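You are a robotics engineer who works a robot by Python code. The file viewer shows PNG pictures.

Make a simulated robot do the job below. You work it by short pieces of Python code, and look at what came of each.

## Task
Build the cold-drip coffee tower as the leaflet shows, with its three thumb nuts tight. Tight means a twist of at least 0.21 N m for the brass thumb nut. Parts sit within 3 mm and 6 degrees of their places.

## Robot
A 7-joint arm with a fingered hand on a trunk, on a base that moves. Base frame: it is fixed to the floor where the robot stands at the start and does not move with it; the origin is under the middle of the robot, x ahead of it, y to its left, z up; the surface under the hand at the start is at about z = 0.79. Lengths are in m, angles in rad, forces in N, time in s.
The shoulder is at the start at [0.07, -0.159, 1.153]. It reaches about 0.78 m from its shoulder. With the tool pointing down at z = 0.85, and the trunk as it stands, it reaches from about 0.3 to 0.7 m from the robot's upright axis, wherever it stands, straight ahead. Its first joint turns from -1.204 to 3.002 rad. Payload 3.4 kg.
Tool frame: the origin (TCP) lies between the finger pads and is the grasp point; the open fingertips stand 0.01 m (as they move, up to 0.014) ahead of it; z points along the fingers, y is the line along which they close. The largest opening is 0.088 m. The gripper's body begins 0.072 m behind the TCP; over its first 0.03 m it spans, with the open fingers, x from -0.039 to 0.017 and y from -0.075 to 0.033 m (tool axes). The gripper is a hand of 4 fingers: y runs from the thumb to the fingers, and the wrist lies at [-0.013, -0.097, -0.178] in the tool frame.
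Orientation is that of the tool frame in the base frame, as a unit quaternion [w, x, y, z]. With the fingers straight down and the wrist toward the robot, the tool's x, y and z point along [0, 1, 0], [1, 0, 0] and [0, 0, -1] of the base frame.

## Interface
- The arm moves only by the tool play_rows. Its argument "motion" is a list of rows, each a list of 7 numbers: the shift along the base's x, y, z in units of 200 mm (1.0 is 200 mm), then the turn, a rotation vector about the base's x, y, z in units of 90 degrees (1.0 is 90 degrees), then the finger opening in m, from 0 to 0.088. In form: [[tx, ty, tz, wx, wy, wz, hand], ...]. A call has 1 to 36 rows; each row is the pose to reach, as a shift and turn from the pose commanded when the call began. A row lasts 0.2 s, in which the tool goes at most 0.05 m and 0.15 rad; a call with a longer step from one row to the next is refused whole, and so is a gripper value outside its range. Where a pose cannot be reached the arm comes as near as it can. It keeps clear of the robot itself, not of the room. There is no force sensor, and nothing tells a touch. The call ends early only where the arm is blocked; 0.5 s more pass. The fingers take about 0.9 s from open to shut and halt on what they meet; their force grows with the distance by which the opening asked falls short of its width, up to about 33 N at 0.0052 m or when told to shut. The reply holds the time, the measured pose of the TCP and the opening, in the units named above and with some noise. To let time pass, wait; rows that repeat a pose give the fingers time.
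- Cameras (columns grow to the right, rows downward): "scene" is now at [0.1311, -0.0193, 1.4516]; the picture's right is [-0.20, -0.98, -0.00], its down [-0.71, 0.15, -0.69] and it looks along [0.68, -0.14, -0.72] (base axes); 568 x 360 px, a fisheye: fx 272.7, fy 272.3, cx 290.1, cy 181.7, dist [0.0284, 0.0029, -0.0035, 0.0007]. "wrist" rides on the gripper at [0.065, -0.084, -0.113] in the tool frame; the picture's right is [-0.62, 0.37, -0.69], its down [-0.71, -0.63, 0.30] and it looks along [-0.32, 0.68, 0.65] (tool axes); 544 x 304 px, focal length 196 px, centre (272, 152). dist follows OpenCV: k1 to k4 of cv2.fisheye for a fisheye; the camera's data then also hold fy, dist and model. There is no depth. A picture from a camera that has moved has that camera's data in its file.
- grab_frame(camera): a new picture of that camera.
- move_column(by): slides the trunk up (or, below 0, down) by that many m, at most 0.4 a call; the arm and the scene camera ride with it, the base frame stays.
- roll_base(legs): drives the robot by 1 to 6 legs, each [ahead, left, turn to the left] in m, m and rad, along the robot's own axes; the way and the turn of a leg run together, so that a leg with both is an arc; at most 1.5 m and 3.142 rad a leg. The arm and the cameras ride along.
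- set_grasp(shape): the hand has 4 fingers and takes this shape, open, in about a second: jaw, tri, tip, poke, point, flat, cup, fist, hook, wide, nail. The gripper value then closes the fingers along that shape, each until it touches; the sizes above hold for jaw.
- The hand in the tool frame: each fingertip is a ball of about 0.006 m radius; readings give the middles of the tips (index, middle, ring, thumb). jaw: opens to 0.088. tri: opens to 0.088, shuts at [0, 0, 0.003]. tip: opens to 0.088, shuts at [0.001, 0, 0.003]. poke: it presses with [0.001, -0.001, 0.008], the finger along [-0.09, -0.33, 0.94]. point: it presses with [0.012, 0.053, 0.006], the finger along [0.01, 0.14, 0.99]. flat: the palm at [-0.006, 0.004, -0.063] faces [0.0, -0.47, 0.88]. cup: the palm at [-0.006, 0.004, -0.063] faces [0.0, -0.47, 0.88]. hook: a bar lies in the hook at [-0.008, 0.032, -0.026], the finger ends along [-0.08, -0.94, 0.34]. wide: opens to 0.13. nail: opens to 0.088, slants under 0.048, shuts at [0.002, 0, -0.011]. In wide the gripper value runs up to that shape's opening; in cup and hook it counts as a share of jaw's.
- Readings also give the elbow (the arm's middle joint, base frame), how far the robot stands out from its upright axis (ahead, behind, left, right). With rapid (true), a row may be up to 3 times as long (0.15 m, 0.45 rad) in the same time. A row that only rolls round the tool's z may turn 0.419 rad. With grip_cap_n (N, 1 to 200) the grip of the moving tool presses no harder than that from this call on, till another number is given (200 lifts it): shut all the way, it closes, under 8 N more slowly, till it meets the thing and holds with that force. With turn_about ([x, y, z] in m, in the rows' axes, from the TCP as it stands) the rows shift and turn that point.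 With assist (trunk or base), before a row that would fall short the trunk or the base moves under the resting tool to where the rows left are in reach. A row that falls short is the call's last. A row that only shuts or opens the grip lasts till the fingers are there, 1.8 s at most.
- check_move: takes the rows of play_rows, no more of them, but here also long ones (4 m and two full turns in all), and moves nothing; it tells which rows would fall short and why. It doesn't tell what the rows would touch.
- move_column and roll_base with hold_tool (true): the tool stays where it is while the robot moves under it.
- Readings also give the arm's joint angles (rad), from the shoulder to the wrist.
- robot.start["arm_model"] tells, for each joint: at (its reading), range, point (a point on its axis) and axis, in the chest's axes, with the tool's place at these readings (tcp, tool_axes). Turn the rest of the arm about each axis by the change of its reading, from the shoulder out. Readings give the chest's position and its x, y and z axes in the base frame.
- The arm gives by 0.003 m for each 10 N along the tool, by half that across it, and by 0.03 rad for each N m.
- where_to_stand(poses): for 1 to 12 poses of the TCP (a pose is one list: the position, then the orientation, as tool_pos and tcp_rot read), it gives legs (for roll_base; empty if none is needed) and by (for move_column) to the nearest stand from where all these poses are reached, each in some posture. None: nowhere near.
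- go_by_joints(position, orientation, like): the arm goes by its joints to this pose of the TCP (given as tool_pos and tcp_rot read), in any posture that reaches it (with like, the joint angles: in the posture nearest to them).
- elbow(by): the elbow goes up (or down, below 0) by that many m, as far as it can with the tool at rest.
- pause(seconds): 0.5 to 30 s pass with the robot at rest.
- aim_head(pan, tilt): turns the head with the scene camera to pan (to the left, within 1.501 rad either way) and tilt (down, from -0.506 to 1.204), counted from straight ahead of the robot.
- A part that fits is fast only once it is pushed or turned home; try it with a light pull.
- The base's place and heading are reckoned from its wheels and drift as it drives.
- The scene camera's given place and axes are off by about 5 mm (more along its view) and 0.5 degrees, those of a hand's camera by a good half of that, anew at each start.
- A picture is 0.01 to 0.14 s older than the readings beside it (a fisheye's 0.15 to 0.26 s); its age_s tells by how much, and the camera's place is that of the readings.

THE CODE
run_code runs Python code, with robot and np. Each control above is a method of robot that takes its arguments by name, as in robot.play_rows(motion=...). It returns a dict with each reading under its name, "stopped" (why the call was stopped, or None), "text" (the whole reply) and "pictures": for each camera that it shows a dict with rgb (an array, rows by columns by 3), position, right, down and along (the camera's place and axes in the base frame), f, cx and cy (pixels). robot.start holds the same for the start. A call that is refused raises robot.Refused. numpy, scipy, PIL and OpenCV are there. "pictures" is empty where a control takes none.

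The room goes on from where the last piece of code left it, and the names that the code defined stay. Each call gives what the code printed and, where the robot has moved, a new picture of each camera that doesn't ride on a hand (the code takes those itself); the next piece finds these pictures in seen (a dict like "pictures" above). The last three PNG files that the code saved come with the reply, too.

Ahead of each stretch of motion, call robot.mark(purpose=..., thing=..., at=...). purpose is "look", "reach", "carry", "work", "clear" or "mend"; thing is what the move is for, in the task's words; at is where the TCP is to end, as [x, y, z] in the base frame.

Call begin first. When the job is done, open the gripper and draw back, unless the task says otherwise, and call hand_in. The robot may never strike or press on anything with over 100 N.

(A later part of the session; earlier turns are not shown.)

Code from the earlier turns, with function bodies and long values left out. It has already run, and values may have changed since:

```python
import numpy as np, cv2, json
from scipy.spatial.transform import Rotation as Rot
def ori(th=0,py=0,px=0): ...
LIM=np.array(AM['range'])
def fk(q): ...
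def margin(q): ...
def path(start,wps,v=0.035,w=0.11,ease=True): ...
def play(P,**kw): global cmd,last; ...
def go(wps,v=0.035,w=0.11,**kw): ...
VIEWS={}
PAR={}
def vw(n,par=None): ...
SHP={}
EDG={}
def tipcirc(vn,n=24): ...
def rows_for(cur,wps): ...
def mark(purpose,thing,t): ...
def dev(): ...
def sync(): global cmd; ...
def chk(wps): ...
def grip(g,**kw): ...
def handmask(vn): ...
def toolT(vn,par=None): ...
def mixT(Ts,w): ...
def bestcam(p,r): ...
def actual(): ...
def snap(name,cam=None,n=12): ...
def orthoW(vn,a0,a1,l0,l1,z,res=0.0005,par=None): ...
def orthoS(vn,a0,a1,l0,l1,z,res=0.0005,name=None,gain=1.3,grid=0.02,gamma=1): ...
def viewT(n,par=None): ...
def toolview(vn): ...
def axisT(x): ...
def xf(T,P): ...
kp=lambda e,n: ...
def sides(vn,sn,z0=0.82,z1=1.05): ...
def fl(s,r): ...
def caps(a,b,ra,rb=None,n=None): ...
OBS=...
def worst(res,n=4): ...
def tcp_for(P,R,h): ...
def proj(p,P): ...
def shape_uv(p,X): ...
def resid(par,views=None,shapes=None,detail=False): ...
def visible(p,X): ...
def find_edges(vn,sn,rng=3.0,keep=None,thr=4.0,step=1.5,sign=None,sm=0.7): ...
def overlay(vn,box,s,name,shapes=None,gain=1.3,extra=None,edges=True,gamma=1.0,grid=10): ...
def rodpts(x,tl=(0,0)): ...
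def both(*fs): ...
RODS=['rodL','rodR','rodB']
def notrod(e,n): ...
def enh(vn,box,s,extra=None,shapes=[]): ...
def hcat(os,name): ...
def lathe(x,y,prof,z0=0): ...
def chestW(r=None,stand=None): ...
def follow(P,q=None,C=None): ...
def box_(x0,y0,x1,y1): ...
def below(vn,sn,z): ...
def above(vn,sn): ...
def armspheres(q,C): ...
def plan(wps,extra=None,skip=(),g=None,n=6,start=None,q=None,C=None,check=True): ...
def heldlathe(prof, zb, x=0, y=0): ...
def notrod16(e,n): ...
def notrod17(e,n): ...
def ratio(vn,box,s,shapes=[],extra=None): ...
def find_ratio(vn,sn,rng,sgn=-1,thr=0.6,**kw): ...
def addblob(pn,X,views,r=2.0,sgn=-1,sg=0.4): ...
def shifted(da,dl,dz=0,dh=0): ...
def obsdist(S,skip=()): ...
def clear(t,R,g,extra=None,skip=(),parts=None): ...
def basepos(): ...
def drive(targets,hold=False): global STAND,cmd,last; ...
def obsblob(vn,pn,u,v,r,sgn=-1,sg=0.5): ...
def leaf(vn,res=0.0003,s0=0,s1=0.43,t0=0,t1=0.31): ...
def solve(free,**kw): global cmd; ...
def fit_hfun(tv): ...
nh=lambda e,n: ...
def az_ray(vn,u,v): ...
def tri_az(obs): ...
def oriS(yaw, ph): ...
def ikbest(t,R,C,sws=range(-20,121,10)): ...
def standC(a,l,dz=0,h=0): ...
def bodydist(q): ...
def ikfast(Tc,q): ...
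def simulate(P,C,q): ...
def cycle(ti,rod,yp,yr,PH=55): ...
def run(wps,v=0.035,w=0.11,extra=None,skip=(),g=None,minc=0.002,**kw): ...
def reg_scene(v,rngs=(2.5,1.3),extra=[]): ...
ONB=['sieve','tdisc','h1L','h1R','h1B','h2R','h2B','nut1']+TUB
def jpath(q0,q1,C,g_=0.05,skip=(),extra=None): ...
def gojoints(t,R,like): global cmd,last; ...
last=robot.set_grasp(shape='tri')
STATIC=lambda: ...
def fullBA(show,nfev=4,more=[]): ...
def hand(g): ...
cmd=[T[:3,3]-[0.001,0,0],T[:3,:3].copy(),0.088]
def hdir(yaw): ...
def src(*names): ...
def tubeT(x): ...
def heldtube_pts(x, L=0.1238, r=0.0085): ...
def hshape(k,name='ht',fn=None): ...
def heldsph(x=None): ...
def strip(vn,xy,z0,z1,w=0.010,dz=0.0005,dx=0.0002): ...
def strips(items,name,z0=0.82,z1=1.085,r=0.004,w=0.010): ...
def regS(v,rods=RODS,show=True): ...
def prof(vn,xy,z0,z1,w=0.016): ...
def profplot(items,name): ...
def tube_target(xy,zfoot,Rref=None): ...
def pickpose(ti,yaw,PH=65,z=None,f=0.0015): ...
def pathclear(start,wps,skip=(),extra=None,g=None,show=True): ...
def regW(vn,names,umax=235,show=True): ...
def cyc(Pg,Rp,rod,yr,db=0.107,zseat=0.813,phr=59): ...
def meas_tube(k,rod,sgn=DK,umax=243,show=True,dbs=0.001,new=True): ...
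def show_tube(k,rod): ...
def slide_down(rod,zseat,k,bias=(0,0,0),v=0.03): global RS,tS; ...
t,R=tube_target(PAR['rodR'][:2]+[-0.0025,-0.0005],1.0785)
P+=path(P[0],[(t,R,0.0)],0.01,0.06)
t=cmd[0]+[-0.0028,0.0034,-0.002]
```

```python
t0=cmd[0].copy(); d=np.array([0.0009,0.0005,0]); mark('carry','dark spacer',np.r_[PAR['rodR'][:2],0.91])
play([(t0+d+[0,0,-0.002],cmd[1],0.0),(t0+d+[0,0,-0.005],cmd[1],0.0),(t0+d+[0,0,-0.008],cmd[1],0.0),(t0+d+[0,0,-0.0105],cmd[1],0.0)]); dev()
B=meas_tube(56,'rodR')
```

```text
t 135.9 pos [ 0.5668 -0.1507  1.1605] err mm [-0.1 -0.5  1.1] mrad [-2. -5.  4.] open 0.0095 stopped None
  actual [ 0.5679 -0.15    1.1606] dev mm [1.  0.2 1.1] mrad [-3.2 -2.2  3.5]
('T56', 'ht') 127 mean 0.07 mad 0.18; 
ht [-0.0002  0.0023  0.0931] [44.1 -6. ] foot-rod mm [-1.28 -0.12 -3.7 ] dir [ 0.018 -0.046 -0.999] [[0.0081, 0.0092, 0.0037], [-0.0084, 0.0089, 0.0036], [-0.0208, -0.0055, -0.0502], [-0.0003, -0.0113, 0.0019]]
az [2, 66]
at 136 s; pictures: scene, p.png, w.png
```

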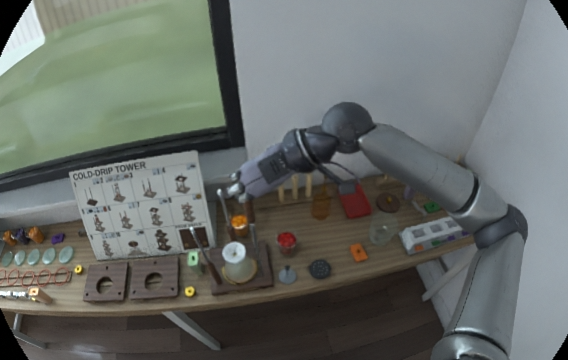

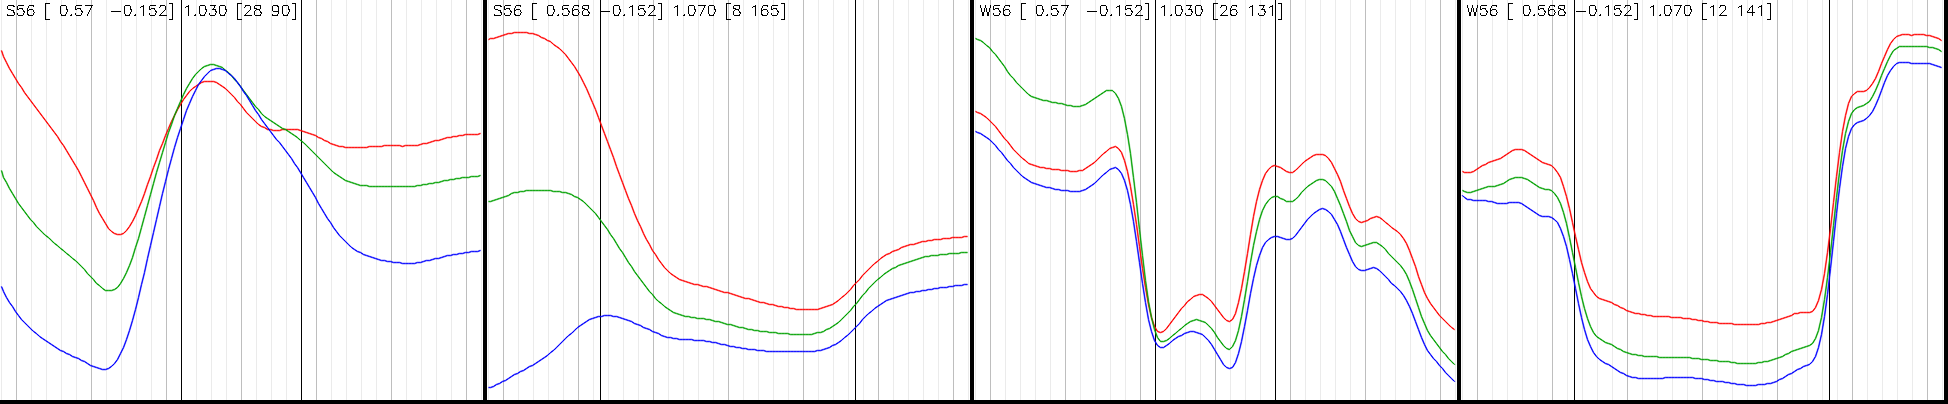

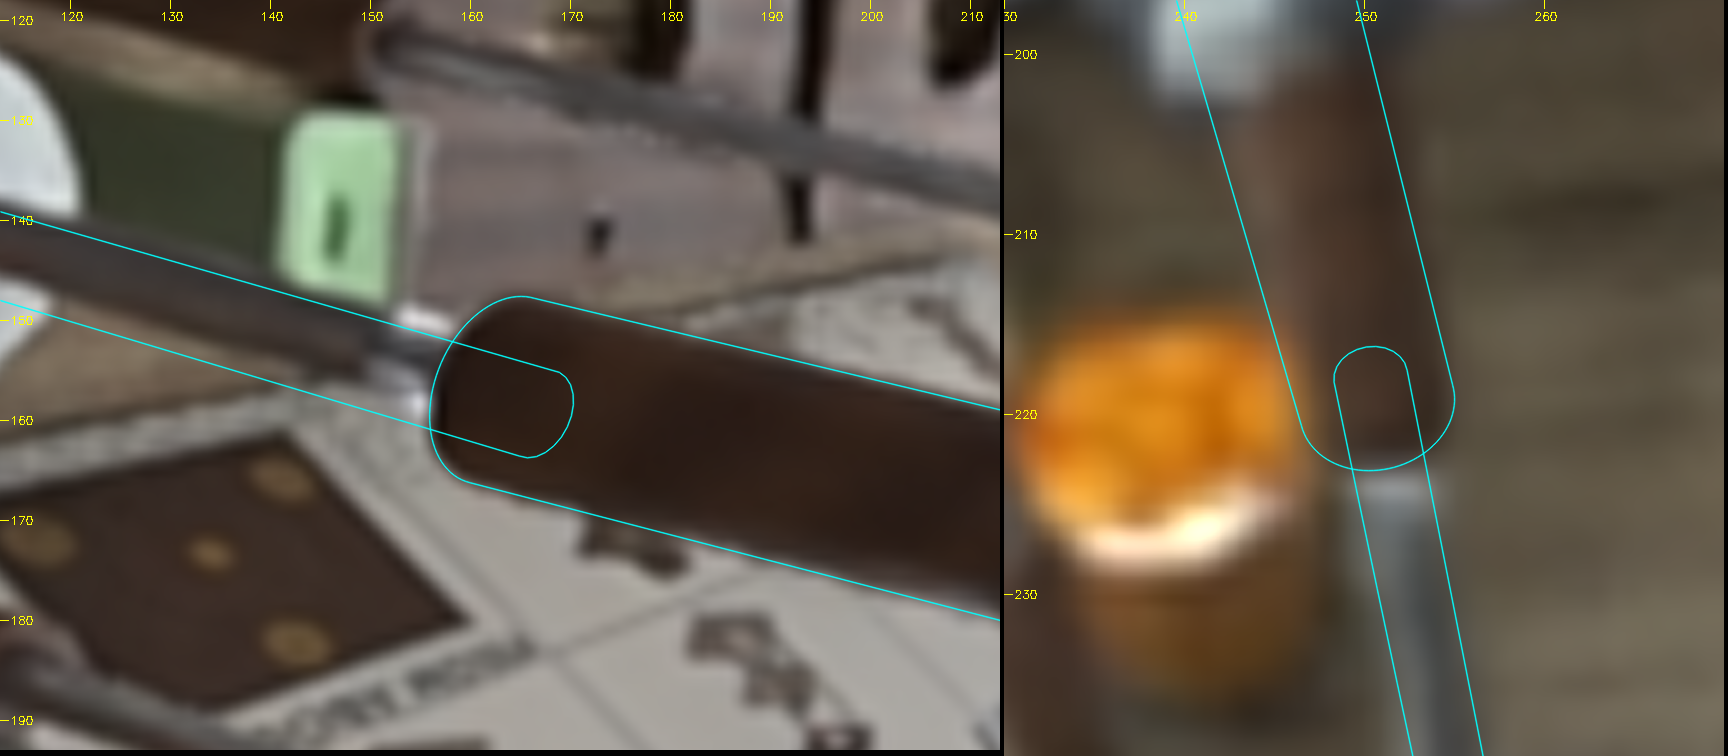

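```python
c,dn,_=heldtube_pts(PAR['ht']); R1=cmd[1].copy(); RS=R1@Rot.from_euler('y',-14,degrees=True).as_matrix()
xy=PAR['rodR'][:2]+[-0.0012,0.0]
t1=np.r_[xy-(R1@c)[:2],cmd[0][2]-0.02]; t2=np.r_[xy-(RS@c)[:2],1.05]; tS=np.r_[t2[:2],0.813+0.093+0.003]; print(t1-cmd[0],t2,tS)
run([(t1,R1,0.0),(t2,RS,0.0),(tS,RS,0.0)],v=0.028,w=0.07,skip=('rodR',),g=0.014)
snap('W57'); snap('S57'); regS('S57',show=False); print(last['fingertips'])
PAR['sp'][:4]=[*PAR['rodR'][:2],0.815,0.9388]
s=proj(vw('S57'),np.r_[0.6,-0.092,0.92]).astype(int)
hcat([overlay('W57',(60,0,420,304),3,None,shapes=['sp']+RODS,gain=1.4),overlay('S57',(s[0]-55,s[1]-60,s[0]+55,s[1]+55),8,None,shapes=RODS,gain=1.3)],'w.png')
```

```text
[ 0.00270661 -0.00392266 -0.02      ] [ 0.56956481 -0.154166    1.05      ] [ 0.56956481 -0.154166    0.909     ]
[('fing/car', 22.3), ('thumb/car', 38.3), ('thumb/tamper', 65.7), ('thumb/berry', 69.5), ('fing/tamper', 77.8), ('palm/car', 79.6)] | margin [1.51 1.38 0.59 0.38 1.68 1.05 0.68] | q [ 0.74  0.99  1.91  1.91 -1.06 -0.44 -2.32] sw 99 | 
t 138.6 pos [ 0.5682 -0.1533  0.9096] err mm [-1.3  0.9  0.6] mrad [0. 0. 4.] open 0.0093 stopped None
  actual [ 0.5692 -0.1526  0.9097] dev mm [-0.3  1.5  0.7] mrad [-1.9  1.   3.1]
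[[0.0064, 0.0096, 0.0043], [-0.0086, 0.0111, 0.003], [-0.0208, -0.0055, -0.0502], [0.0002, -0.0104, 0.0021]]
at 139 s; pictures: scene, w.png
```

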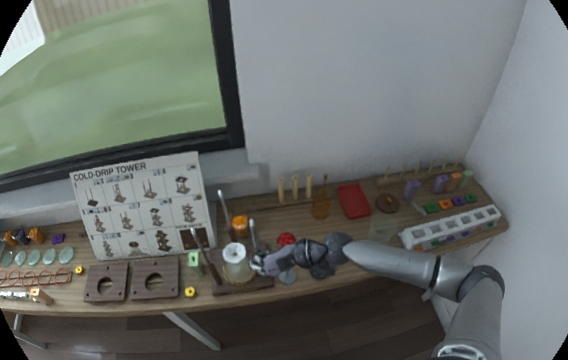

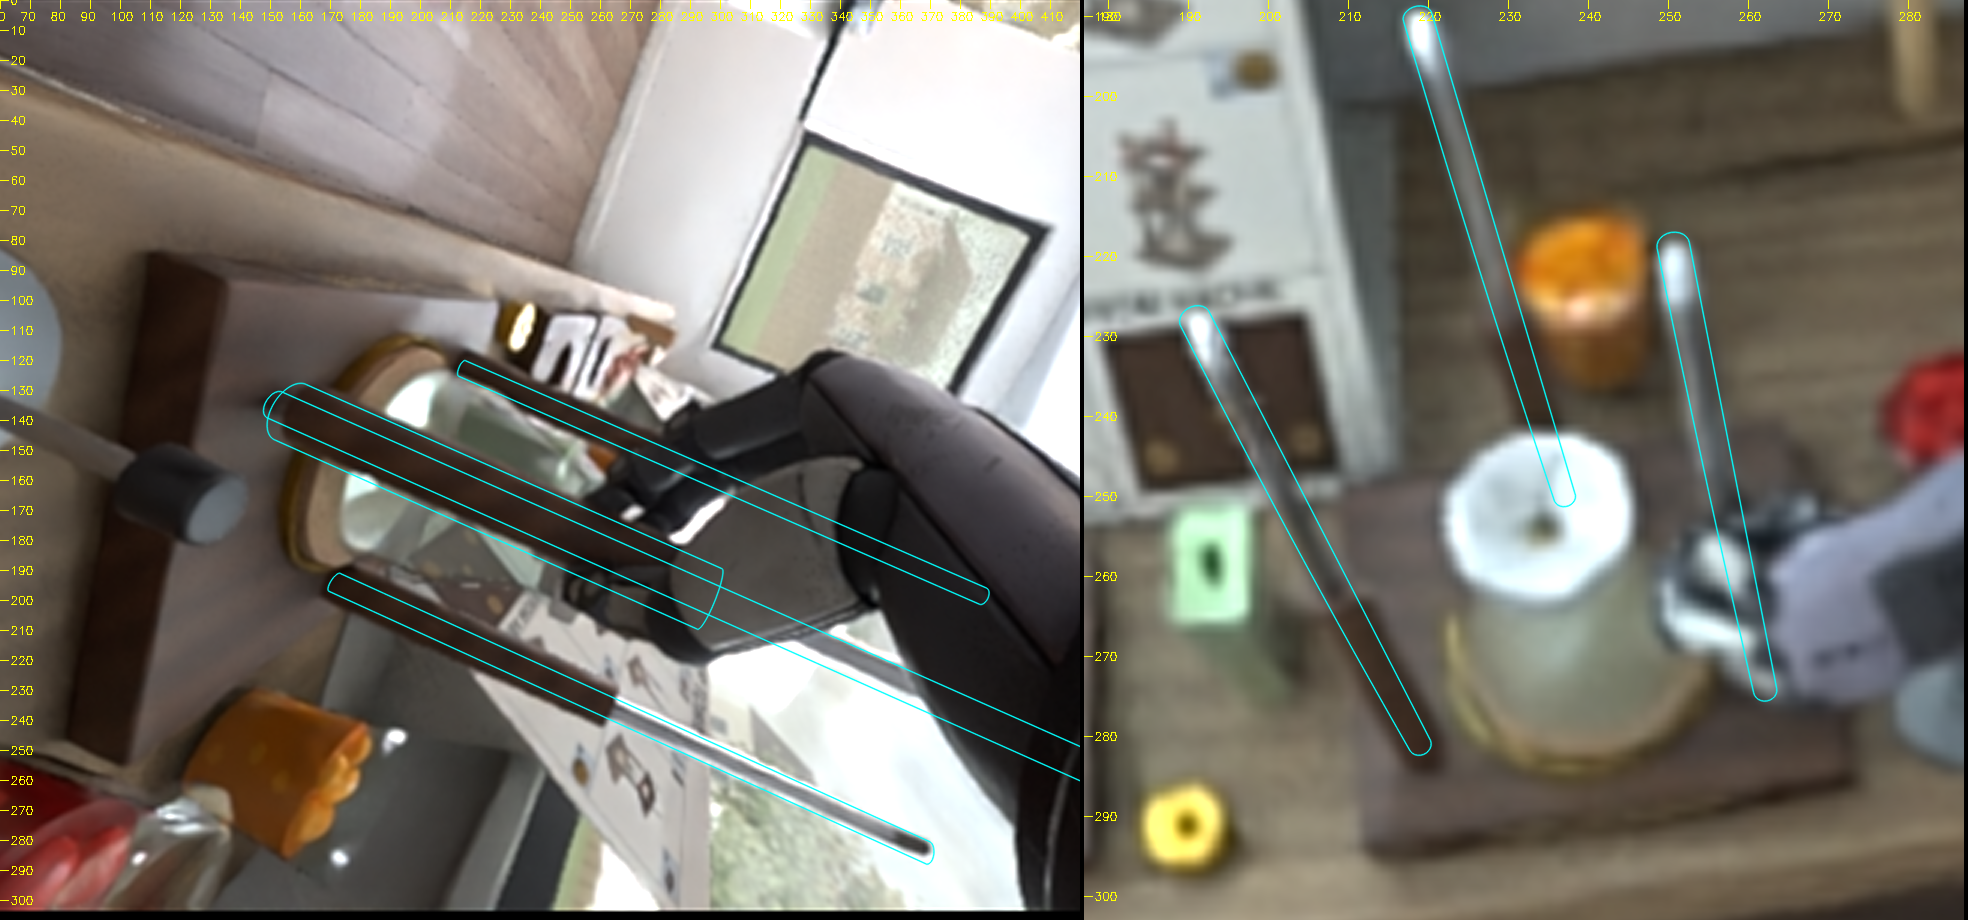

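```python
OBS['spR']=(*PAR['rodR'][:2],0.0085,0.937)
print({k:PAR[k].round(4) for k in PAR if k[0]=='h' and len(k)==3})
lst=[]
for vn,p in VIEWS.items():
    if vn[0]=='T': continue
    v=vw(vn)
    for nm,X in (('s1',[0.595,0.162,0.809]),('s2',[0.595,0.333,0.809])):
        X=np.array([X]); u=proj(v,X[0]); Hh,Ww=p['rgb'].shape[:2]
        if visible(v,X)[0] and 5<u[0]<Ww-5 and 5<u[1]<Hh-5:
            d=X[0]-v['position']; lst.append((round(np.linalg.norm(d)/v['f']*1000,2),vn,nm,round(np.degrees(np.arcsin(-d[2]/np.linalg.norm(d))))))
lst.sort(); print([(float(a),b,c,d) for a,b,c,d in lst[:40]])
```

```text
{'h1L': array([0.5638, 0.2232, 0.8099]), 'h1R': array([0.5631, 0.103 , 0.8101]), 'h1B': array([0.6537, 0.1623, 0.8094]), 'h2L': array([0.5656, 0.3944, 0.8095]), 'h2R': array([0.5641, 0.2738, 0.8094]), 'h2B': array([0.655 , 0.3332, 0.8095])}
[(1.29, 'W22', 's2', 63), (1.47, 'W21', 's2', 52), (1.78, 'W22', 's1', 40), (1.8, 'W21', 's1', 40), (1.92, 'W47', 's1', 21), (2.2, 'W40', 's1', 17), (2.44, 'W57', 's1', 12), (2.54, 'S1', 's1', 67), (2.62, 'W46', 's1', 48), (2.64, 'W43', 's1', 47), (2.64, 'W44', 's1', 47), (2.69, 'W45', 's1', 48), (2.7, 'S21', 's2', 60), (2.71, 'S11', 's1', 60), (2.71, 'S14', 's1', 60), (2.71, 'S18', 's1', 60), (2.71, 'S2', 's1', 60), (2.71, 'S20', 's1', 60), (2.71, 'S25', 's2', 60), (2.71, 'S26', 's2', 60), (2.71, 'S29', 's2', 60), (2.71, 'S3', 's1', 60), (2.71, 'S4', 's1', 60), (2.72, 'S1', 's2', 59), (2.73, 'W47', 's2', 14), (2.85, 'S26', 's1', 55), (2.85, 'W39', 's1', 42), (2.86, 'S21', 's1', 55), (2.86, 'S25', 's1', 55), (2.86, 'S29', 's1', 55), (2.87, 'S11', 's2', 55), (2.87, 'S14', 's2', 55), (2.87, 'S18', 's2', 55), (2.87, 'S2', 's2', 55), (2.87, 'S20', 's2', 55), (2.87, 'S3', 's2', 55), (2.87, 'S4', 's2', 55), (2.89, 'W37', 's1', 43), (2.89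, 'W38', 's1', 43), (2.92, 'S0', 's1', 53)]
at 139 s; pictures: none, as the robot has not moved
```

```python
hcat([orthoS(v,0.50,0.70,0.06,0.43,0.8095,res=0.0004,gain=1.5) for v in('W22','W21')],'a.png')
hcat([orthoS(v,0.50,0.70,0.06,0.43,0.8095,res=0.0004,gain=1.5) for v in('W46','S20')],'b.png')
hcat([overlay('W47',(170,80,300,190),7,None,shapes=[],gain=1.6),overlay('W22',(0,0,544,304),1.9,None,shapes=[],gain=1.5)],'c.png')
```

```text
at 139 s; pictures: a.png, b.png, c.png
```

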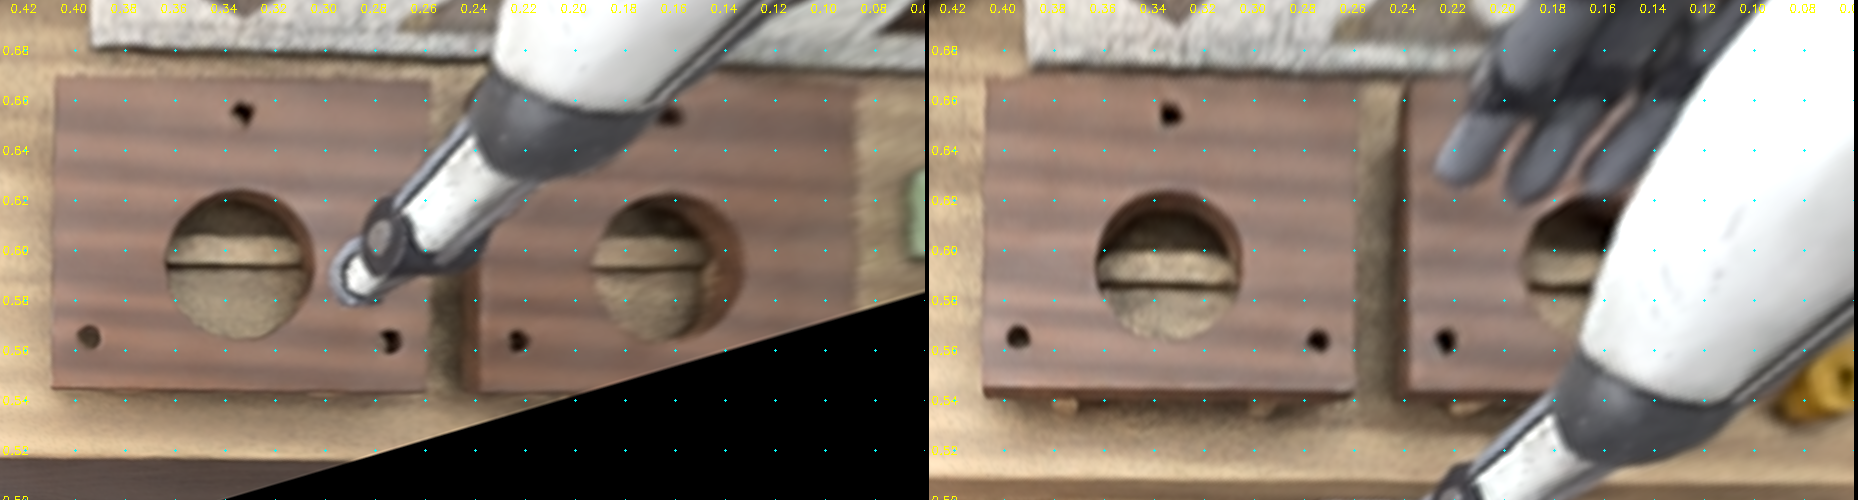

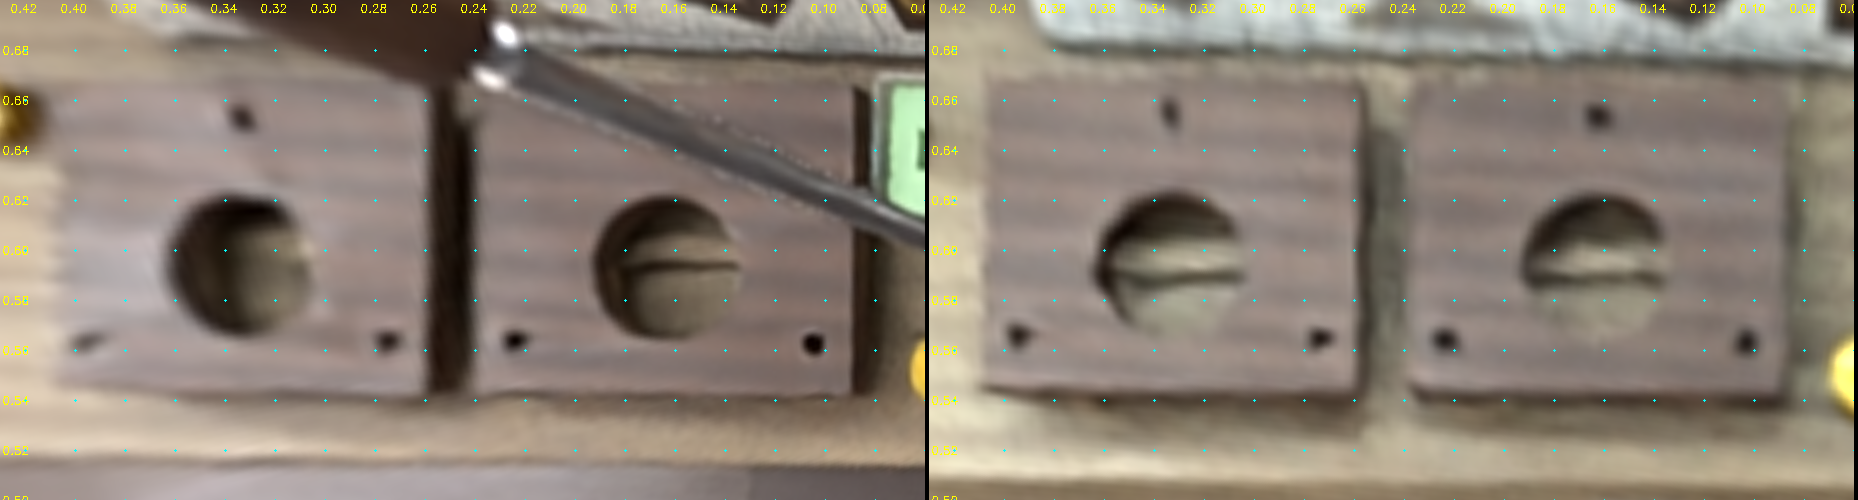

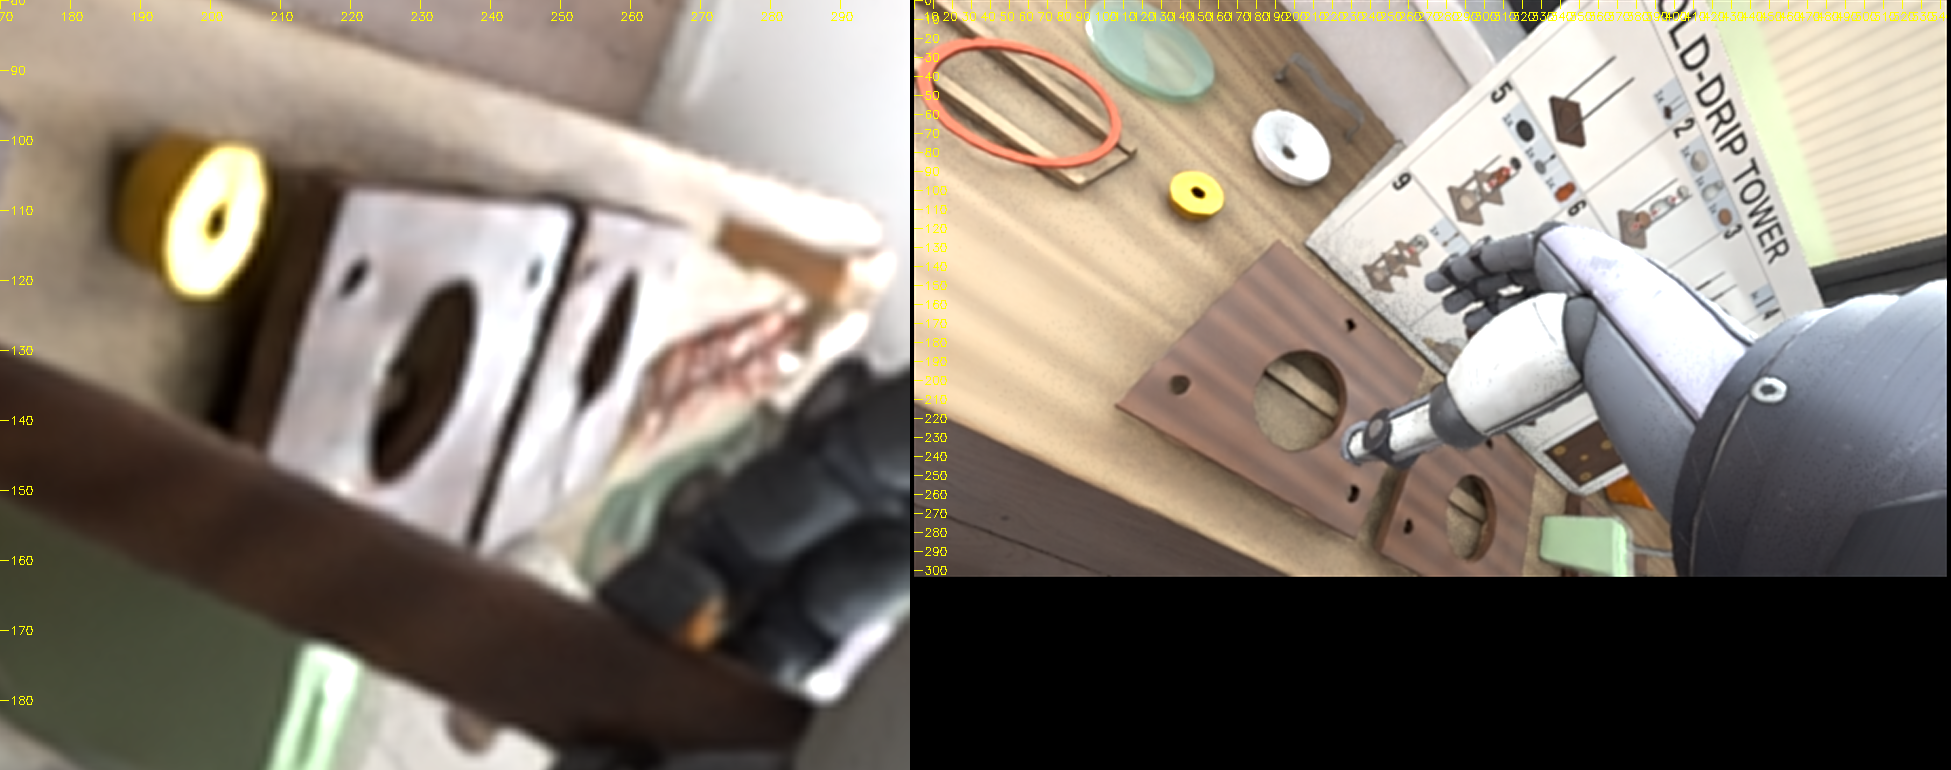

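```python
def best(t,R,C):
    o=ikbest(np.array(t,float),R,C)
    if not o: return None
    s,q=max(o,key=lambda z:margin(z[1])); return s,round(margin(q),2),q.round(2).tolist()
poses={'sh1':([0.555,0.163,0.806],ori(0)),'shtop':([0.56,-0.092,1.09],ori(0)),'shseat':([0.56,-0.092,0.94],ori(0)),'cup':([0.751,-0.366,0.855],ori(-25)),'cuptop':([0.599,-0.092,1.06],ori(-20)),'tamper':([0.5586,-0.219,0.845],ori(-20)),'sieve':([0.5566,-0.3115,0.80],ori(-20))}
for l in(-0.05,0.02,0.09):
    print('stand',l)
    for k,(t,R) in poses.items(): print('  ',k,best(t,R,standC(0.11,l,0.056)))
print(chestW()[:3,3],last['joint angles'],LIM.T)
```

```text
stand -0.05
   sh1 (120, 0.22, [0.89, -0.18, 1.57, 1.19, 0.25, 1.37, -1.62])
   shtop (100, 0.3, [1.46, 0.77, 1.89, 2.22, 1.01, 1.69, -1.82])
   shseat (120, 0.33, [0.76, 0.69, 2.1, 2.18, 0.43, 1.6, -1.99])
   cup (40, 0.99, [1.65, 0.59, 0.61, 1.03, 1.38, 0.46, -1.85])
   cuptop (40, 0.49, [2.41, 0.34, 0.75, 2.02, 1.45, 1.02, -1.22])
   tamper (100, 0.44, [0.72, 1.02, 1.88, 2.08, 0.33, 1.32, -1.61])
   sieve (80, 0.59, [0.86, 1.21, 1.59, 1.92, 0.32, 0.95, -1.54])
stand 0.02
   sh1 (120, 0.49, [0.85, 0.09, 1.61, 1.49, 0.21, 1.41, -1.65])
   shtop (110, 0.23, [1.15, 0.95, 2.24, 2.28, -2.16, -1.71, 1.09])
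   shseat (110, 0.27, [0.73, 0.97, 2.15, 2.24, 0.55, 1.42, -2.03])
   cup (0, 0.78, [1.66, 0.39, -0.04, 0.82, -0.12, -0.2, 0.15])
   cuptop (80, 0.4, [1.87, 0.87, 1.33, 2.11, -2.06, -1.48, 1.62])
   tamper (90, 0.46, [0.69, 1.22, 1.91, 2.05, 0.4, 1.12, -1.67])
   sieve (70, 0.69, [1.01, 1.33, 1.42, 1.82, 0.38, 0.73, -1.59])
stand 0.09
   sh1 (90, 0.68, [1.2, 0.28, 1.22, 1.71, 0.45, 1.28, -1.33])
   shtop (100, 0.24, [1.29, 1.27, 2.09, 2.28, -2.0, -1.45, 0.96])
   shseat (100, 0.27, [0.65, 1.22, 2.23, 2.24, 0.67, 1.2, -2.12])
   cup None
   cuptop (100, 0.37, [1.32, 1.09, 1.95, 2.14, -2.22, -1.61, 1.3])
   tamper (80, 0.54, [0.73, 1.37, 1.86, 1.97, 0.48, 0.89, -1.75])
   sieve (60, 0.85, [1.35, 1.38, 1.04, 1.66, 0.47, 0.5, -1.65])
[ 0.10921272 -0.14423323  1.2069    ] [0.747, 0.984, 1.904, 1.908, -1.073, -0.433, -2.314] [[-1.15192 -0.40143 -2.56563  0.03491 -2.86234 -2.00713 -3.00197]
 [ 2.96706  2.56563  2.56563  2.51327  2.86234  2.00713  3.00197]]
at 139 s; pictures: none, as the robot has not moved
```

```python
for a_,l in((0.05,-0.04),(0.05,0.0),(0.07,-0.02),(0.07,0.02)):
    print('stand',a_,l,[(k,(best(t,R,standC(a_,l,0.053)) or [0,0])[:2]) for k,(t,R) in poses.items()])
for k in('sh1','shtop','shseat'):
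    print(k); 
    for s,q in ikbest(np.array(poses[k][0]),poses[k][1],standC(0.06,0.0,0.053),sws=range(20,121,20)): print('  ',s,round(margin(q),2),q.round(2))
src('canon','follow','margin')
```

```text
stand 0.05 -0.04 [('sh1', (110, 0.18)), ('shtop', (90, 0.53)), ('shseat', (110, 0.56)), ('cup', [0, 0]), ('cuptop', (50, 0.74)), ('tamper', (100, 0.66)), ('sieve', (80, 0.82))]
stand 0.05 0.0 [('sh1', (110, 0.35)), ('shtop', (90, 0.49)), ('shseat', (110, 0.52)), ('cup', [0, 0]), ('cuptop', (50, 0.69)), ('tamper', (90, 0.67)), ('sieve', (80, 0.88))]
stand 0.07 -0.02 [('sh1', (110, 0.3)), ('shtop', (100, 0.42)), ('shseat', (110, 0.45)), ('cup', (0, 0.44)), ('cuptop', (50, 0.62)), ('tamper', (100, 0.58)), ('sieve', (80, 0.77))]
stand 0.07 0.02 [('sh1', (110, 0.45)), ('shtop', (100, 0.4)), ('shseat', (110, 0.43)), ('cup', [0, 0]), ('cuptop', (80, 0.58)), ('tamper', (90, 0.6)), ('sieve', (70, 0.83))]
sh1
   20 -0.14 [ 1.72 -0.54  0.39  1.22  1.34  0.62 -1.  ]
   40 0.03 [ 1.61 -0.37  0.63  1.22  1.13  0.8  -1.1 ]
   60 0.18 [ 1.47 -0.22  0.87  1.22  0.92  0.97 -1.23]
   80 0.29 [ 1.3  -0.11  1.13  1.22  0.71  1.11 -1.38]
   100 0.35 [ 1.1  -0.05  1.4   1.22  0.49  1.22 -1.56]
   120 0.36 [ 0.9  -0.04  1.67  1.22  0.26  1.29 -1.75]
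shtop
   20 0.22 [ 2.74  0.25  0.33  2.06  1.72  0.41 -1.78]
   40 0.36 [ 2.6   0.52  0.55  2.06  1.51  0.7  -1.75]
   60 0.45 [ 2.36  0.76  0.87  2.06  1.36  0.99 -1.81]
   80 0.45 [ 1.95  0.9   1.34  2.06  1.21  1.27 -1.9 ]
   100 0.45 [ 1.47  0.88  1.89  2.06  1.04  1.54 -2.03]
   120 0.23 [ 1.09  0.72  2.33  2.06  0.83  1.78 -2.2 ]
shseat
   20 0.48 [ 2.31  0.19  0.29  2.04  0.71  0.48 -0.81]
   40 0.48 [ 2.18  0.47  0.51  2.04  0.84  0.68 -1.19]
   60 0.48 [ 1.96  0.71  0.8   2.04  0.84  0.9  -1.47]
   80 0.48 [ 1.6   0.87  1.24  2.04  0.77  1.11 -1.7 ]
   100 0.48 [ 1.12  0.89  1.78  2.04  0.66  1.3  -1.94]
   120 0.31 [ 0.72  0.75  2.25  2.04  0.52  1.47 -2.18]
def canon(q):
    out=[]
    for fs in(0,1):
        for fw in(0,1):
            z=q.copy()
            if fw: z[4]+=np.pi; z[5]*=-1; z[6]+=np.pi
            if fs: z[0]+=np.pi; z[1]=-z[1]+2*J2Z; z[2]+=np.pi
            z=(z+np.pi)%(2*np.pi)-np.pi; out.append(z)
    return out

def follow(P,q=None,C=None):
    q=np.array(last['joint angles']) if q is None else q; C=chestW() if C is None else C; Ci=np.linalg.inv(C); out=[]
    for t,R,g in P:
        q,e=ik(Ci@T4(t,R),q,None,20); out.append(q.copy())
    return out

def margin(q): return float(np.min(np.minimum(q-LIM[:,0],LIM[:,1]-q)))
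at 139 s; pictures: none, as the robot has not moved
```

```python
OBS['shelf1']=(0.544,0.669,0.088,0.238,0.78,0.8095); OBS['shelf2']=(0.545,0.670,0.259,0.409,0.78,0.8095); OBS['nut1']=(0.5539,0.0555,0.0145,0.802)
st=[cmd[0],cmd[1],0.032]
wps=[(tS-0.025*hdir(32)+[0,0,0.012],RS,0.032),(np.array([0.505,-0.18,0.96]),oriS(28,50),0.034)]
pathclear(st,wps); q1=plan(wps,start=st); print(chk(wps))
C2=standC(0.085,0.0,0.053,-0.007); T=C2@fk(q1)[0]; print(T[:3,3])
for tgt in ([0.553,0.163,0.87],[0.54,0.163,0.90]):
  for s,q in ikbest(np.array(tgt),ori(0),C2,sws=(70,90,110)):
    print(tgt,s,q.round(2),round(margin(q),2)); jpath(q1,q,C2,0.034)
```

```text
[('fing/spR', 4), ('fing/spR', 6), ('fing/spR', 7), ('fing/spR', 11), ('fing/spR', 14), ('fing/spR', 19), ('fing/spR', 23), ('fing/spR', 27), ('fing/spR', 31), ('fing/spR', 36), ('fing/spR', 41), ('thumb/spR', 45), ('thumb/spR', 50), ('thumb/spR', 54), ('thumb/spR', 59)]
[('fing/spR', 3.8), ('fing/rodR', 5.7), ('thumb/spR', 8.8), ('thumb/rodR', 13.1), ('fing/car', 24.6), ('palm/rodR', 31.7)] | margin [1.87 1.31 0.64 0.22 1.37 1.57 0.67] | q [ 0.96  1.26  1.76  2.29 -1.5  -0.41 -1.66] sw 91 | 
every row is in reach
[ 0.48082172 -0.03649956  0.96026341]
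[0.553, 0.163, 0.87] 70 [ 1.54 -0.1   1.08  1.49  0.88  1.19 -1.25] 0.31
[('wrist/rodL', 40.3), ('palm/rodL', 42.8), ('fing/shelf1', 51.5), ('thumb/shelf1', 53.2), ('arm/rodL', 54.0)] [[0.48, -0.04, 0.96], [0.51, 0.04, 0.99], [0.54, 0.1, 1.0], [0.57, 0.15, 0.98], [0.58, 0.17, 0.94], [0.57, 0.18, 0.89], [0.55, 0.16, 0.87]]
[0.553, 0.163, 0.87] 90 [ 1.32 -0.01  1.32  1.49  0.67  1.35 -1.43] 0.39
[('wrist/rodL', 25.3), ('palm/rodL', 26.5), ('arm/rodL', 49.1), ('thumb/rodL', 51.2), ('fing/shelf1', 51.5)] [[0.48, -0.04, 0.96], [0.52, 0.03, 0.99], [0.56, 0.08, 1.0], [0.6, 0.12, 0.99], [0.61, 0.15, 0.95], [0.6, 0.16, 0.9], [0.55, 0.16, 0.87]]
[0.553, 0.163, 0.87] 110 [ 1.08  0.02  1.58  1.49  0.44  1.47 -1.63] 0.42
[('palm/rodL', 15.7), ('wrist/rodL', 15.7), ('thumb/rodL', 44.4), ('cam/rodL', 44.4), ('arm/rodL', 47.4)] [[0.48, -0.04, 0.96], [0.52, 0.03, 1.0], [0.58, 0.07, 1.01], [0.62, 0.1, 1.0], [0.64, 0.12, 0.96], [0.62, 0.15, 0.91], [0.55, 0.16, 0.87]]
[0.54, 0.163, 0.9] 70 [ 1.61 -0.07  1.12  1.59  0.92  1.25 -1.24] 0.33
[('wrist/rodL', 43.3), ('palm/rodL', 45.5), ('arm/rodL', 58.3), ('thumb/rodL', 59.0), ('thumb/spL', 63.0)] [[0.48, -0.04, 0.96], [0.51, 0.04, 1.0], [0.54, 0.1, 1.02], [0.57, 0.15, 1.01], [0.58, 0.18, 0.97], [0.57, 0.18, 0.93], [0.54, 0.16, 0.9]]
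[0.54, 0.163, 0.9] 90 [ 1.37  0.01  1.36  1.59  0.71  1.43 -1.41] 0.41
[('wrist/rodL', 29.5), ('palm/rodL', 30.3), ('thumb/rodL', 53.0), ('arm/rodL', 54.7), ('cam/rodL', 58.0)] [[0.48, -0.04, 0.96], [0.52, 0.04, 1.0], [0.56, 0.08, 1.02], [0.6, 0.12, 1.01], [0.61, 0.15, 0.98], [0.59, 0.17, 0.93], [0.54, 0.16, 0.9]]
[0.54, 0.163, 0.9] 110 [ 1.12  0.04  1.6   1.59  0.47  1.56 -1.61] 0.44
[('palm/rodL', 20.6), ('wrist/rodL', 21.4), ('thumb/rodL', 46.7), ('cam/rodL', 50.3), ('fing/rodL', 51.8)] [[0.48, -0.04, 0.96], [0.52, 0.03, 1.01], [0.57, 0.07, 1.03], [0.62, 0.1, 1.02], [0.63, 0.13, 0.98], [0.61, 0.15, 0.94], [0.54, 0.16, 0.9]]
at 139 s; pictures: scene
```

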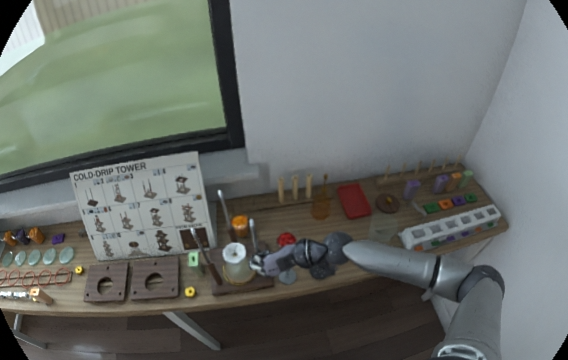

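```python
wps=[(tS-0.025*hdir(32)+[0,0,0.012],RS,0.032),(np.array([0.508,-0.178,0.957]),oriS(28,50),0.034)]
mark('clear','dark spacer',wps[-1][0]); grip(0.032); go(wps,v=0.025)
mark('reach','shelf',[0.555,0.163,0.806])
drive([(0.085,0.0,0.0)])
snap('S58'); snap('W58'); reg_scene('S58'); print(PAR['st5'],basepos(),cmd[0])
overlay('S58',(120,120,420,330),6,'w.png',shapes=RODS+['sieve','tdisc'],gain=1.3,extra=[PAR[k] for k in ONB if k in PAR and k not in SHP]);
```

```text
t 139.7 pos [ 0.569  -0.1541  0.9101] err mm [-0.5  0.1  1.1] mrad [2. 1. 5.] open 0.0306 stopped None
t 141.3 pos [ 0.5064 -0.1793  0.9568] err mm [-1.6 -1.3 -0.2] mrad [-1. -5.  2.] open 0.0332 stopped None
t 143.0 stopped None base (array([0.08618617, 0.0001588 ]), np.float64(-0.0005860819644663581)) tool [ 0.4838 -0.0343  0.9577]
st5 [-0.0053 -0.0031 -0.0032] sd [0.4 0.3 1. ]
cost 71 n 126
('S58', 'sieve') 6 mean -0.06 mad 0.46; ('S58', 'tdisc') 12 mean -0.09 mad 0.37; ('S58', 'tube3') 28 mean -0.10 mad 0.31; ('S58', 'tube4') 36 mean 0.01 mad 0.14; ('S58', 'tube5') 29 mean -0.21 mad 0.21; ('S58', 'h1L') 2 [-0.5 -0.3]; ('S58', 'h1R') 2 [-0.2 -0.3]; ('S58', 'h1B') 2 [-0.2 -0. ]; ('S58', 'h2R') 2 [-0.6  0.1]; ('S58', 'h2B') 2 [-0.7 -0.1]; ('S58', 'nut1') 2 [-0.3 -0.1]; 
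[-0.00529334 -0.00310735 -0.00320139] (array([ 8.62920943e-02, -7.94548888e-05]), np.float64(-0.0022013887316610315)) [ 0.48389932 -0.0352293   0.9576508 ]
at 143 s; pictures: scene, w.png
```

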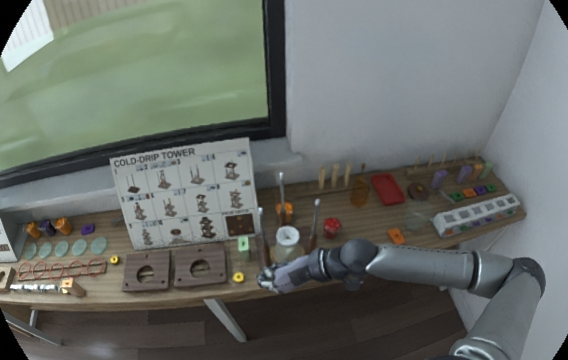

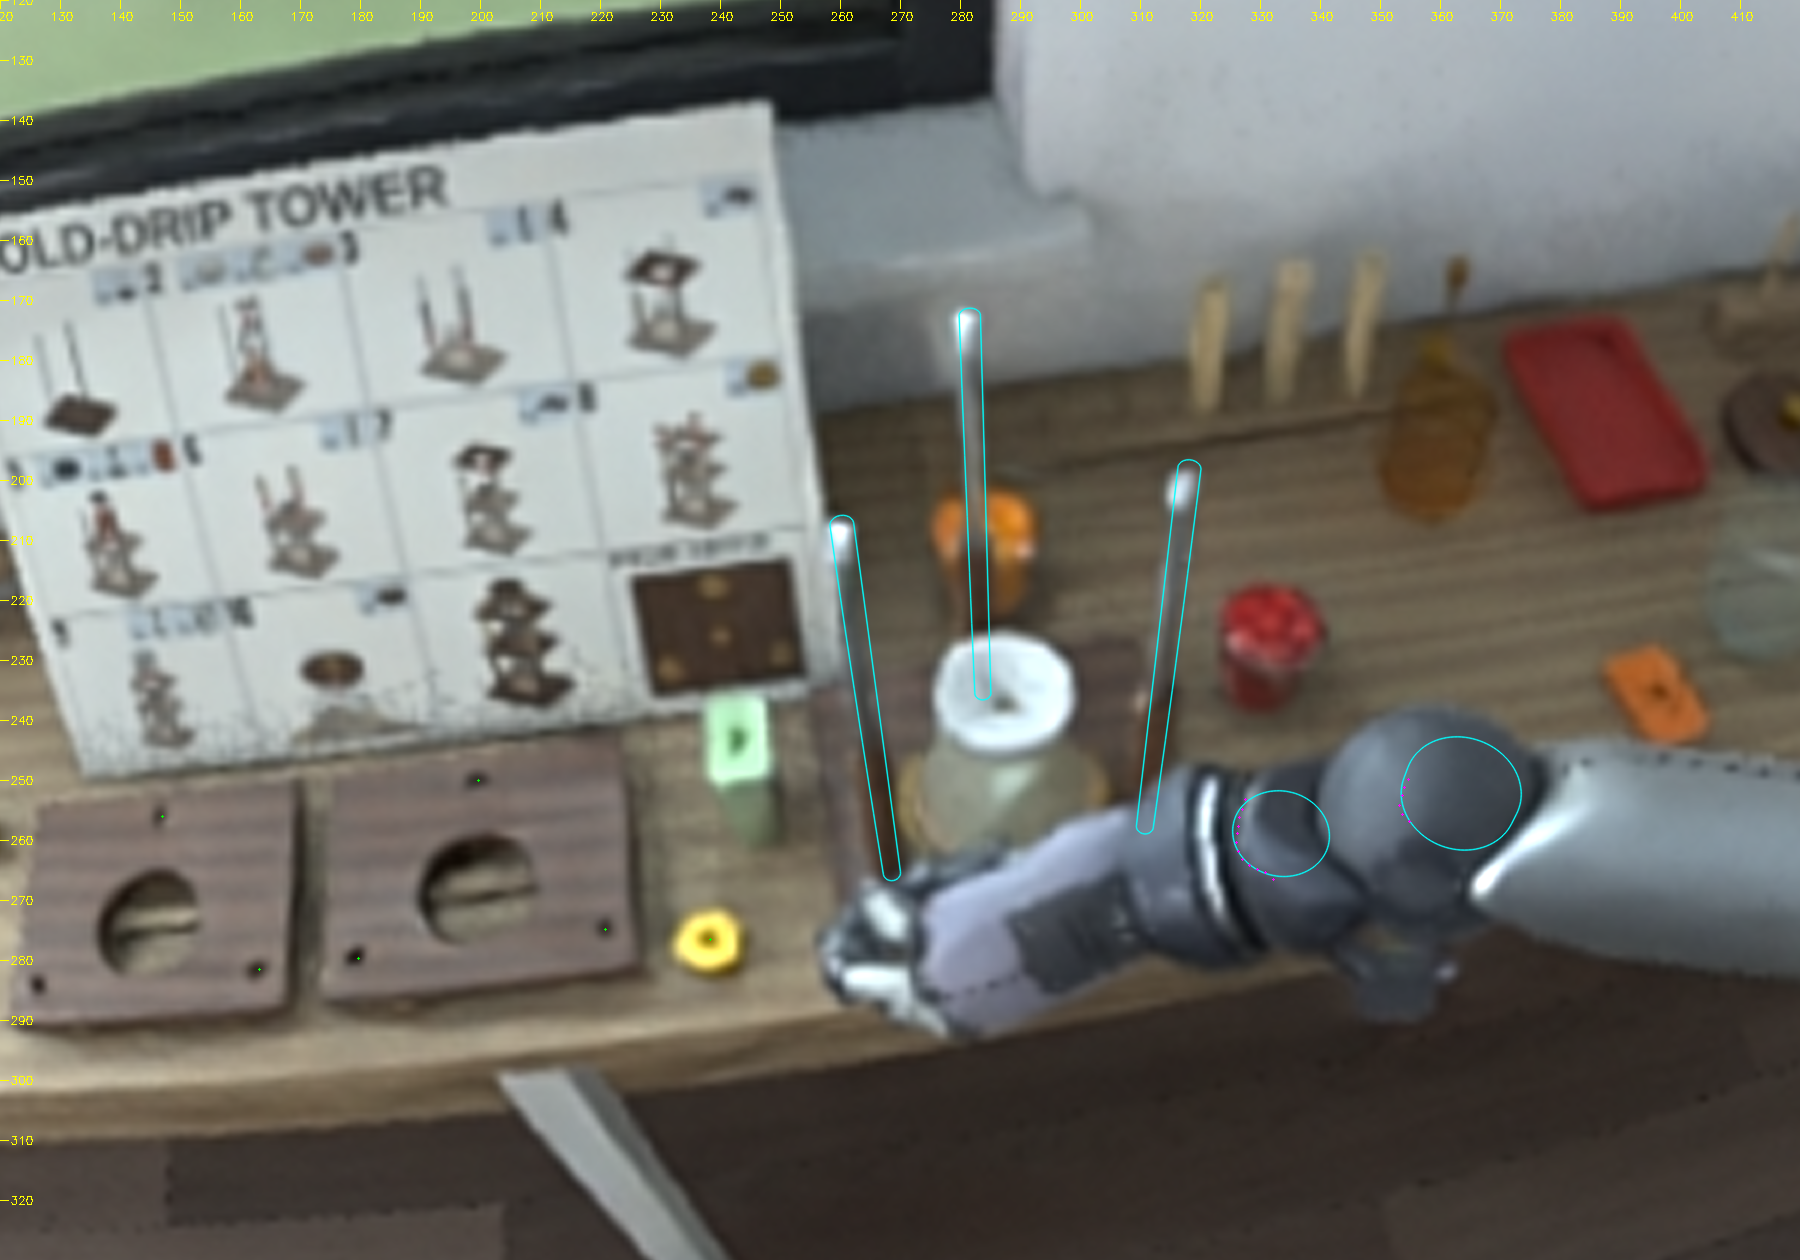

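```python
for k in list(EDG):
    if k[0]=='S58': del EDG[k]
solve(['st5'],views=['S58'])
tP=np.array([0.552,0.163,0.865]); C=chestW(); q1=np.array(last['joint angles'])
s,q=ikbest(tP,ori(0),C,sws=(72,))[0]; print(q.round(2)); jpath(q1,q,C,0.034)
gojoints(tP,ori(0),q)
snap('W59'); snap('S59')
overlay('W59',(0,0,544,304),3,'w.png',shapes=RODS,gain=1.3,extra=np.r_[tipcirc('W59'),[PAR[k] for k in ONB if k in PAR and k not in SHP]]);
```

```text
st5 [-0.0059 -0.0043 -0.004 ] sd [1.6 0.6 5. ]
cost 2 n 15
[ 1.51 -0.1   1.1   1.47  0.85  1.21 -1.26]
[('wrist/rodL', 39.0), ('palm/rodL', 41.6), ('fing/shelf1', 46.5), ('thumb/shelf1', 48.6), ('arm/rodL', 52.9)] [[0.48, -0.04, 0.96], [0.51, 0.04, 0.99], [0.54, 0.1, 0.99], [0.57, 0.15, 0.97], [0.58, 0.17, 0.93], [0.58, 0.18, 0.89], [0.55, 0.16, 0.87]]
t 147.1 None [1.536, -0.115, 1.065, 1.468, 0.878, 1.189, -1.239]
  actual [0.5511 0.163  0.8646] dev mm [-0.9  0.  -0.4] mrad [-2.1 -1.1 -1.5]
at 147 s; pictures: scene, w.png
```

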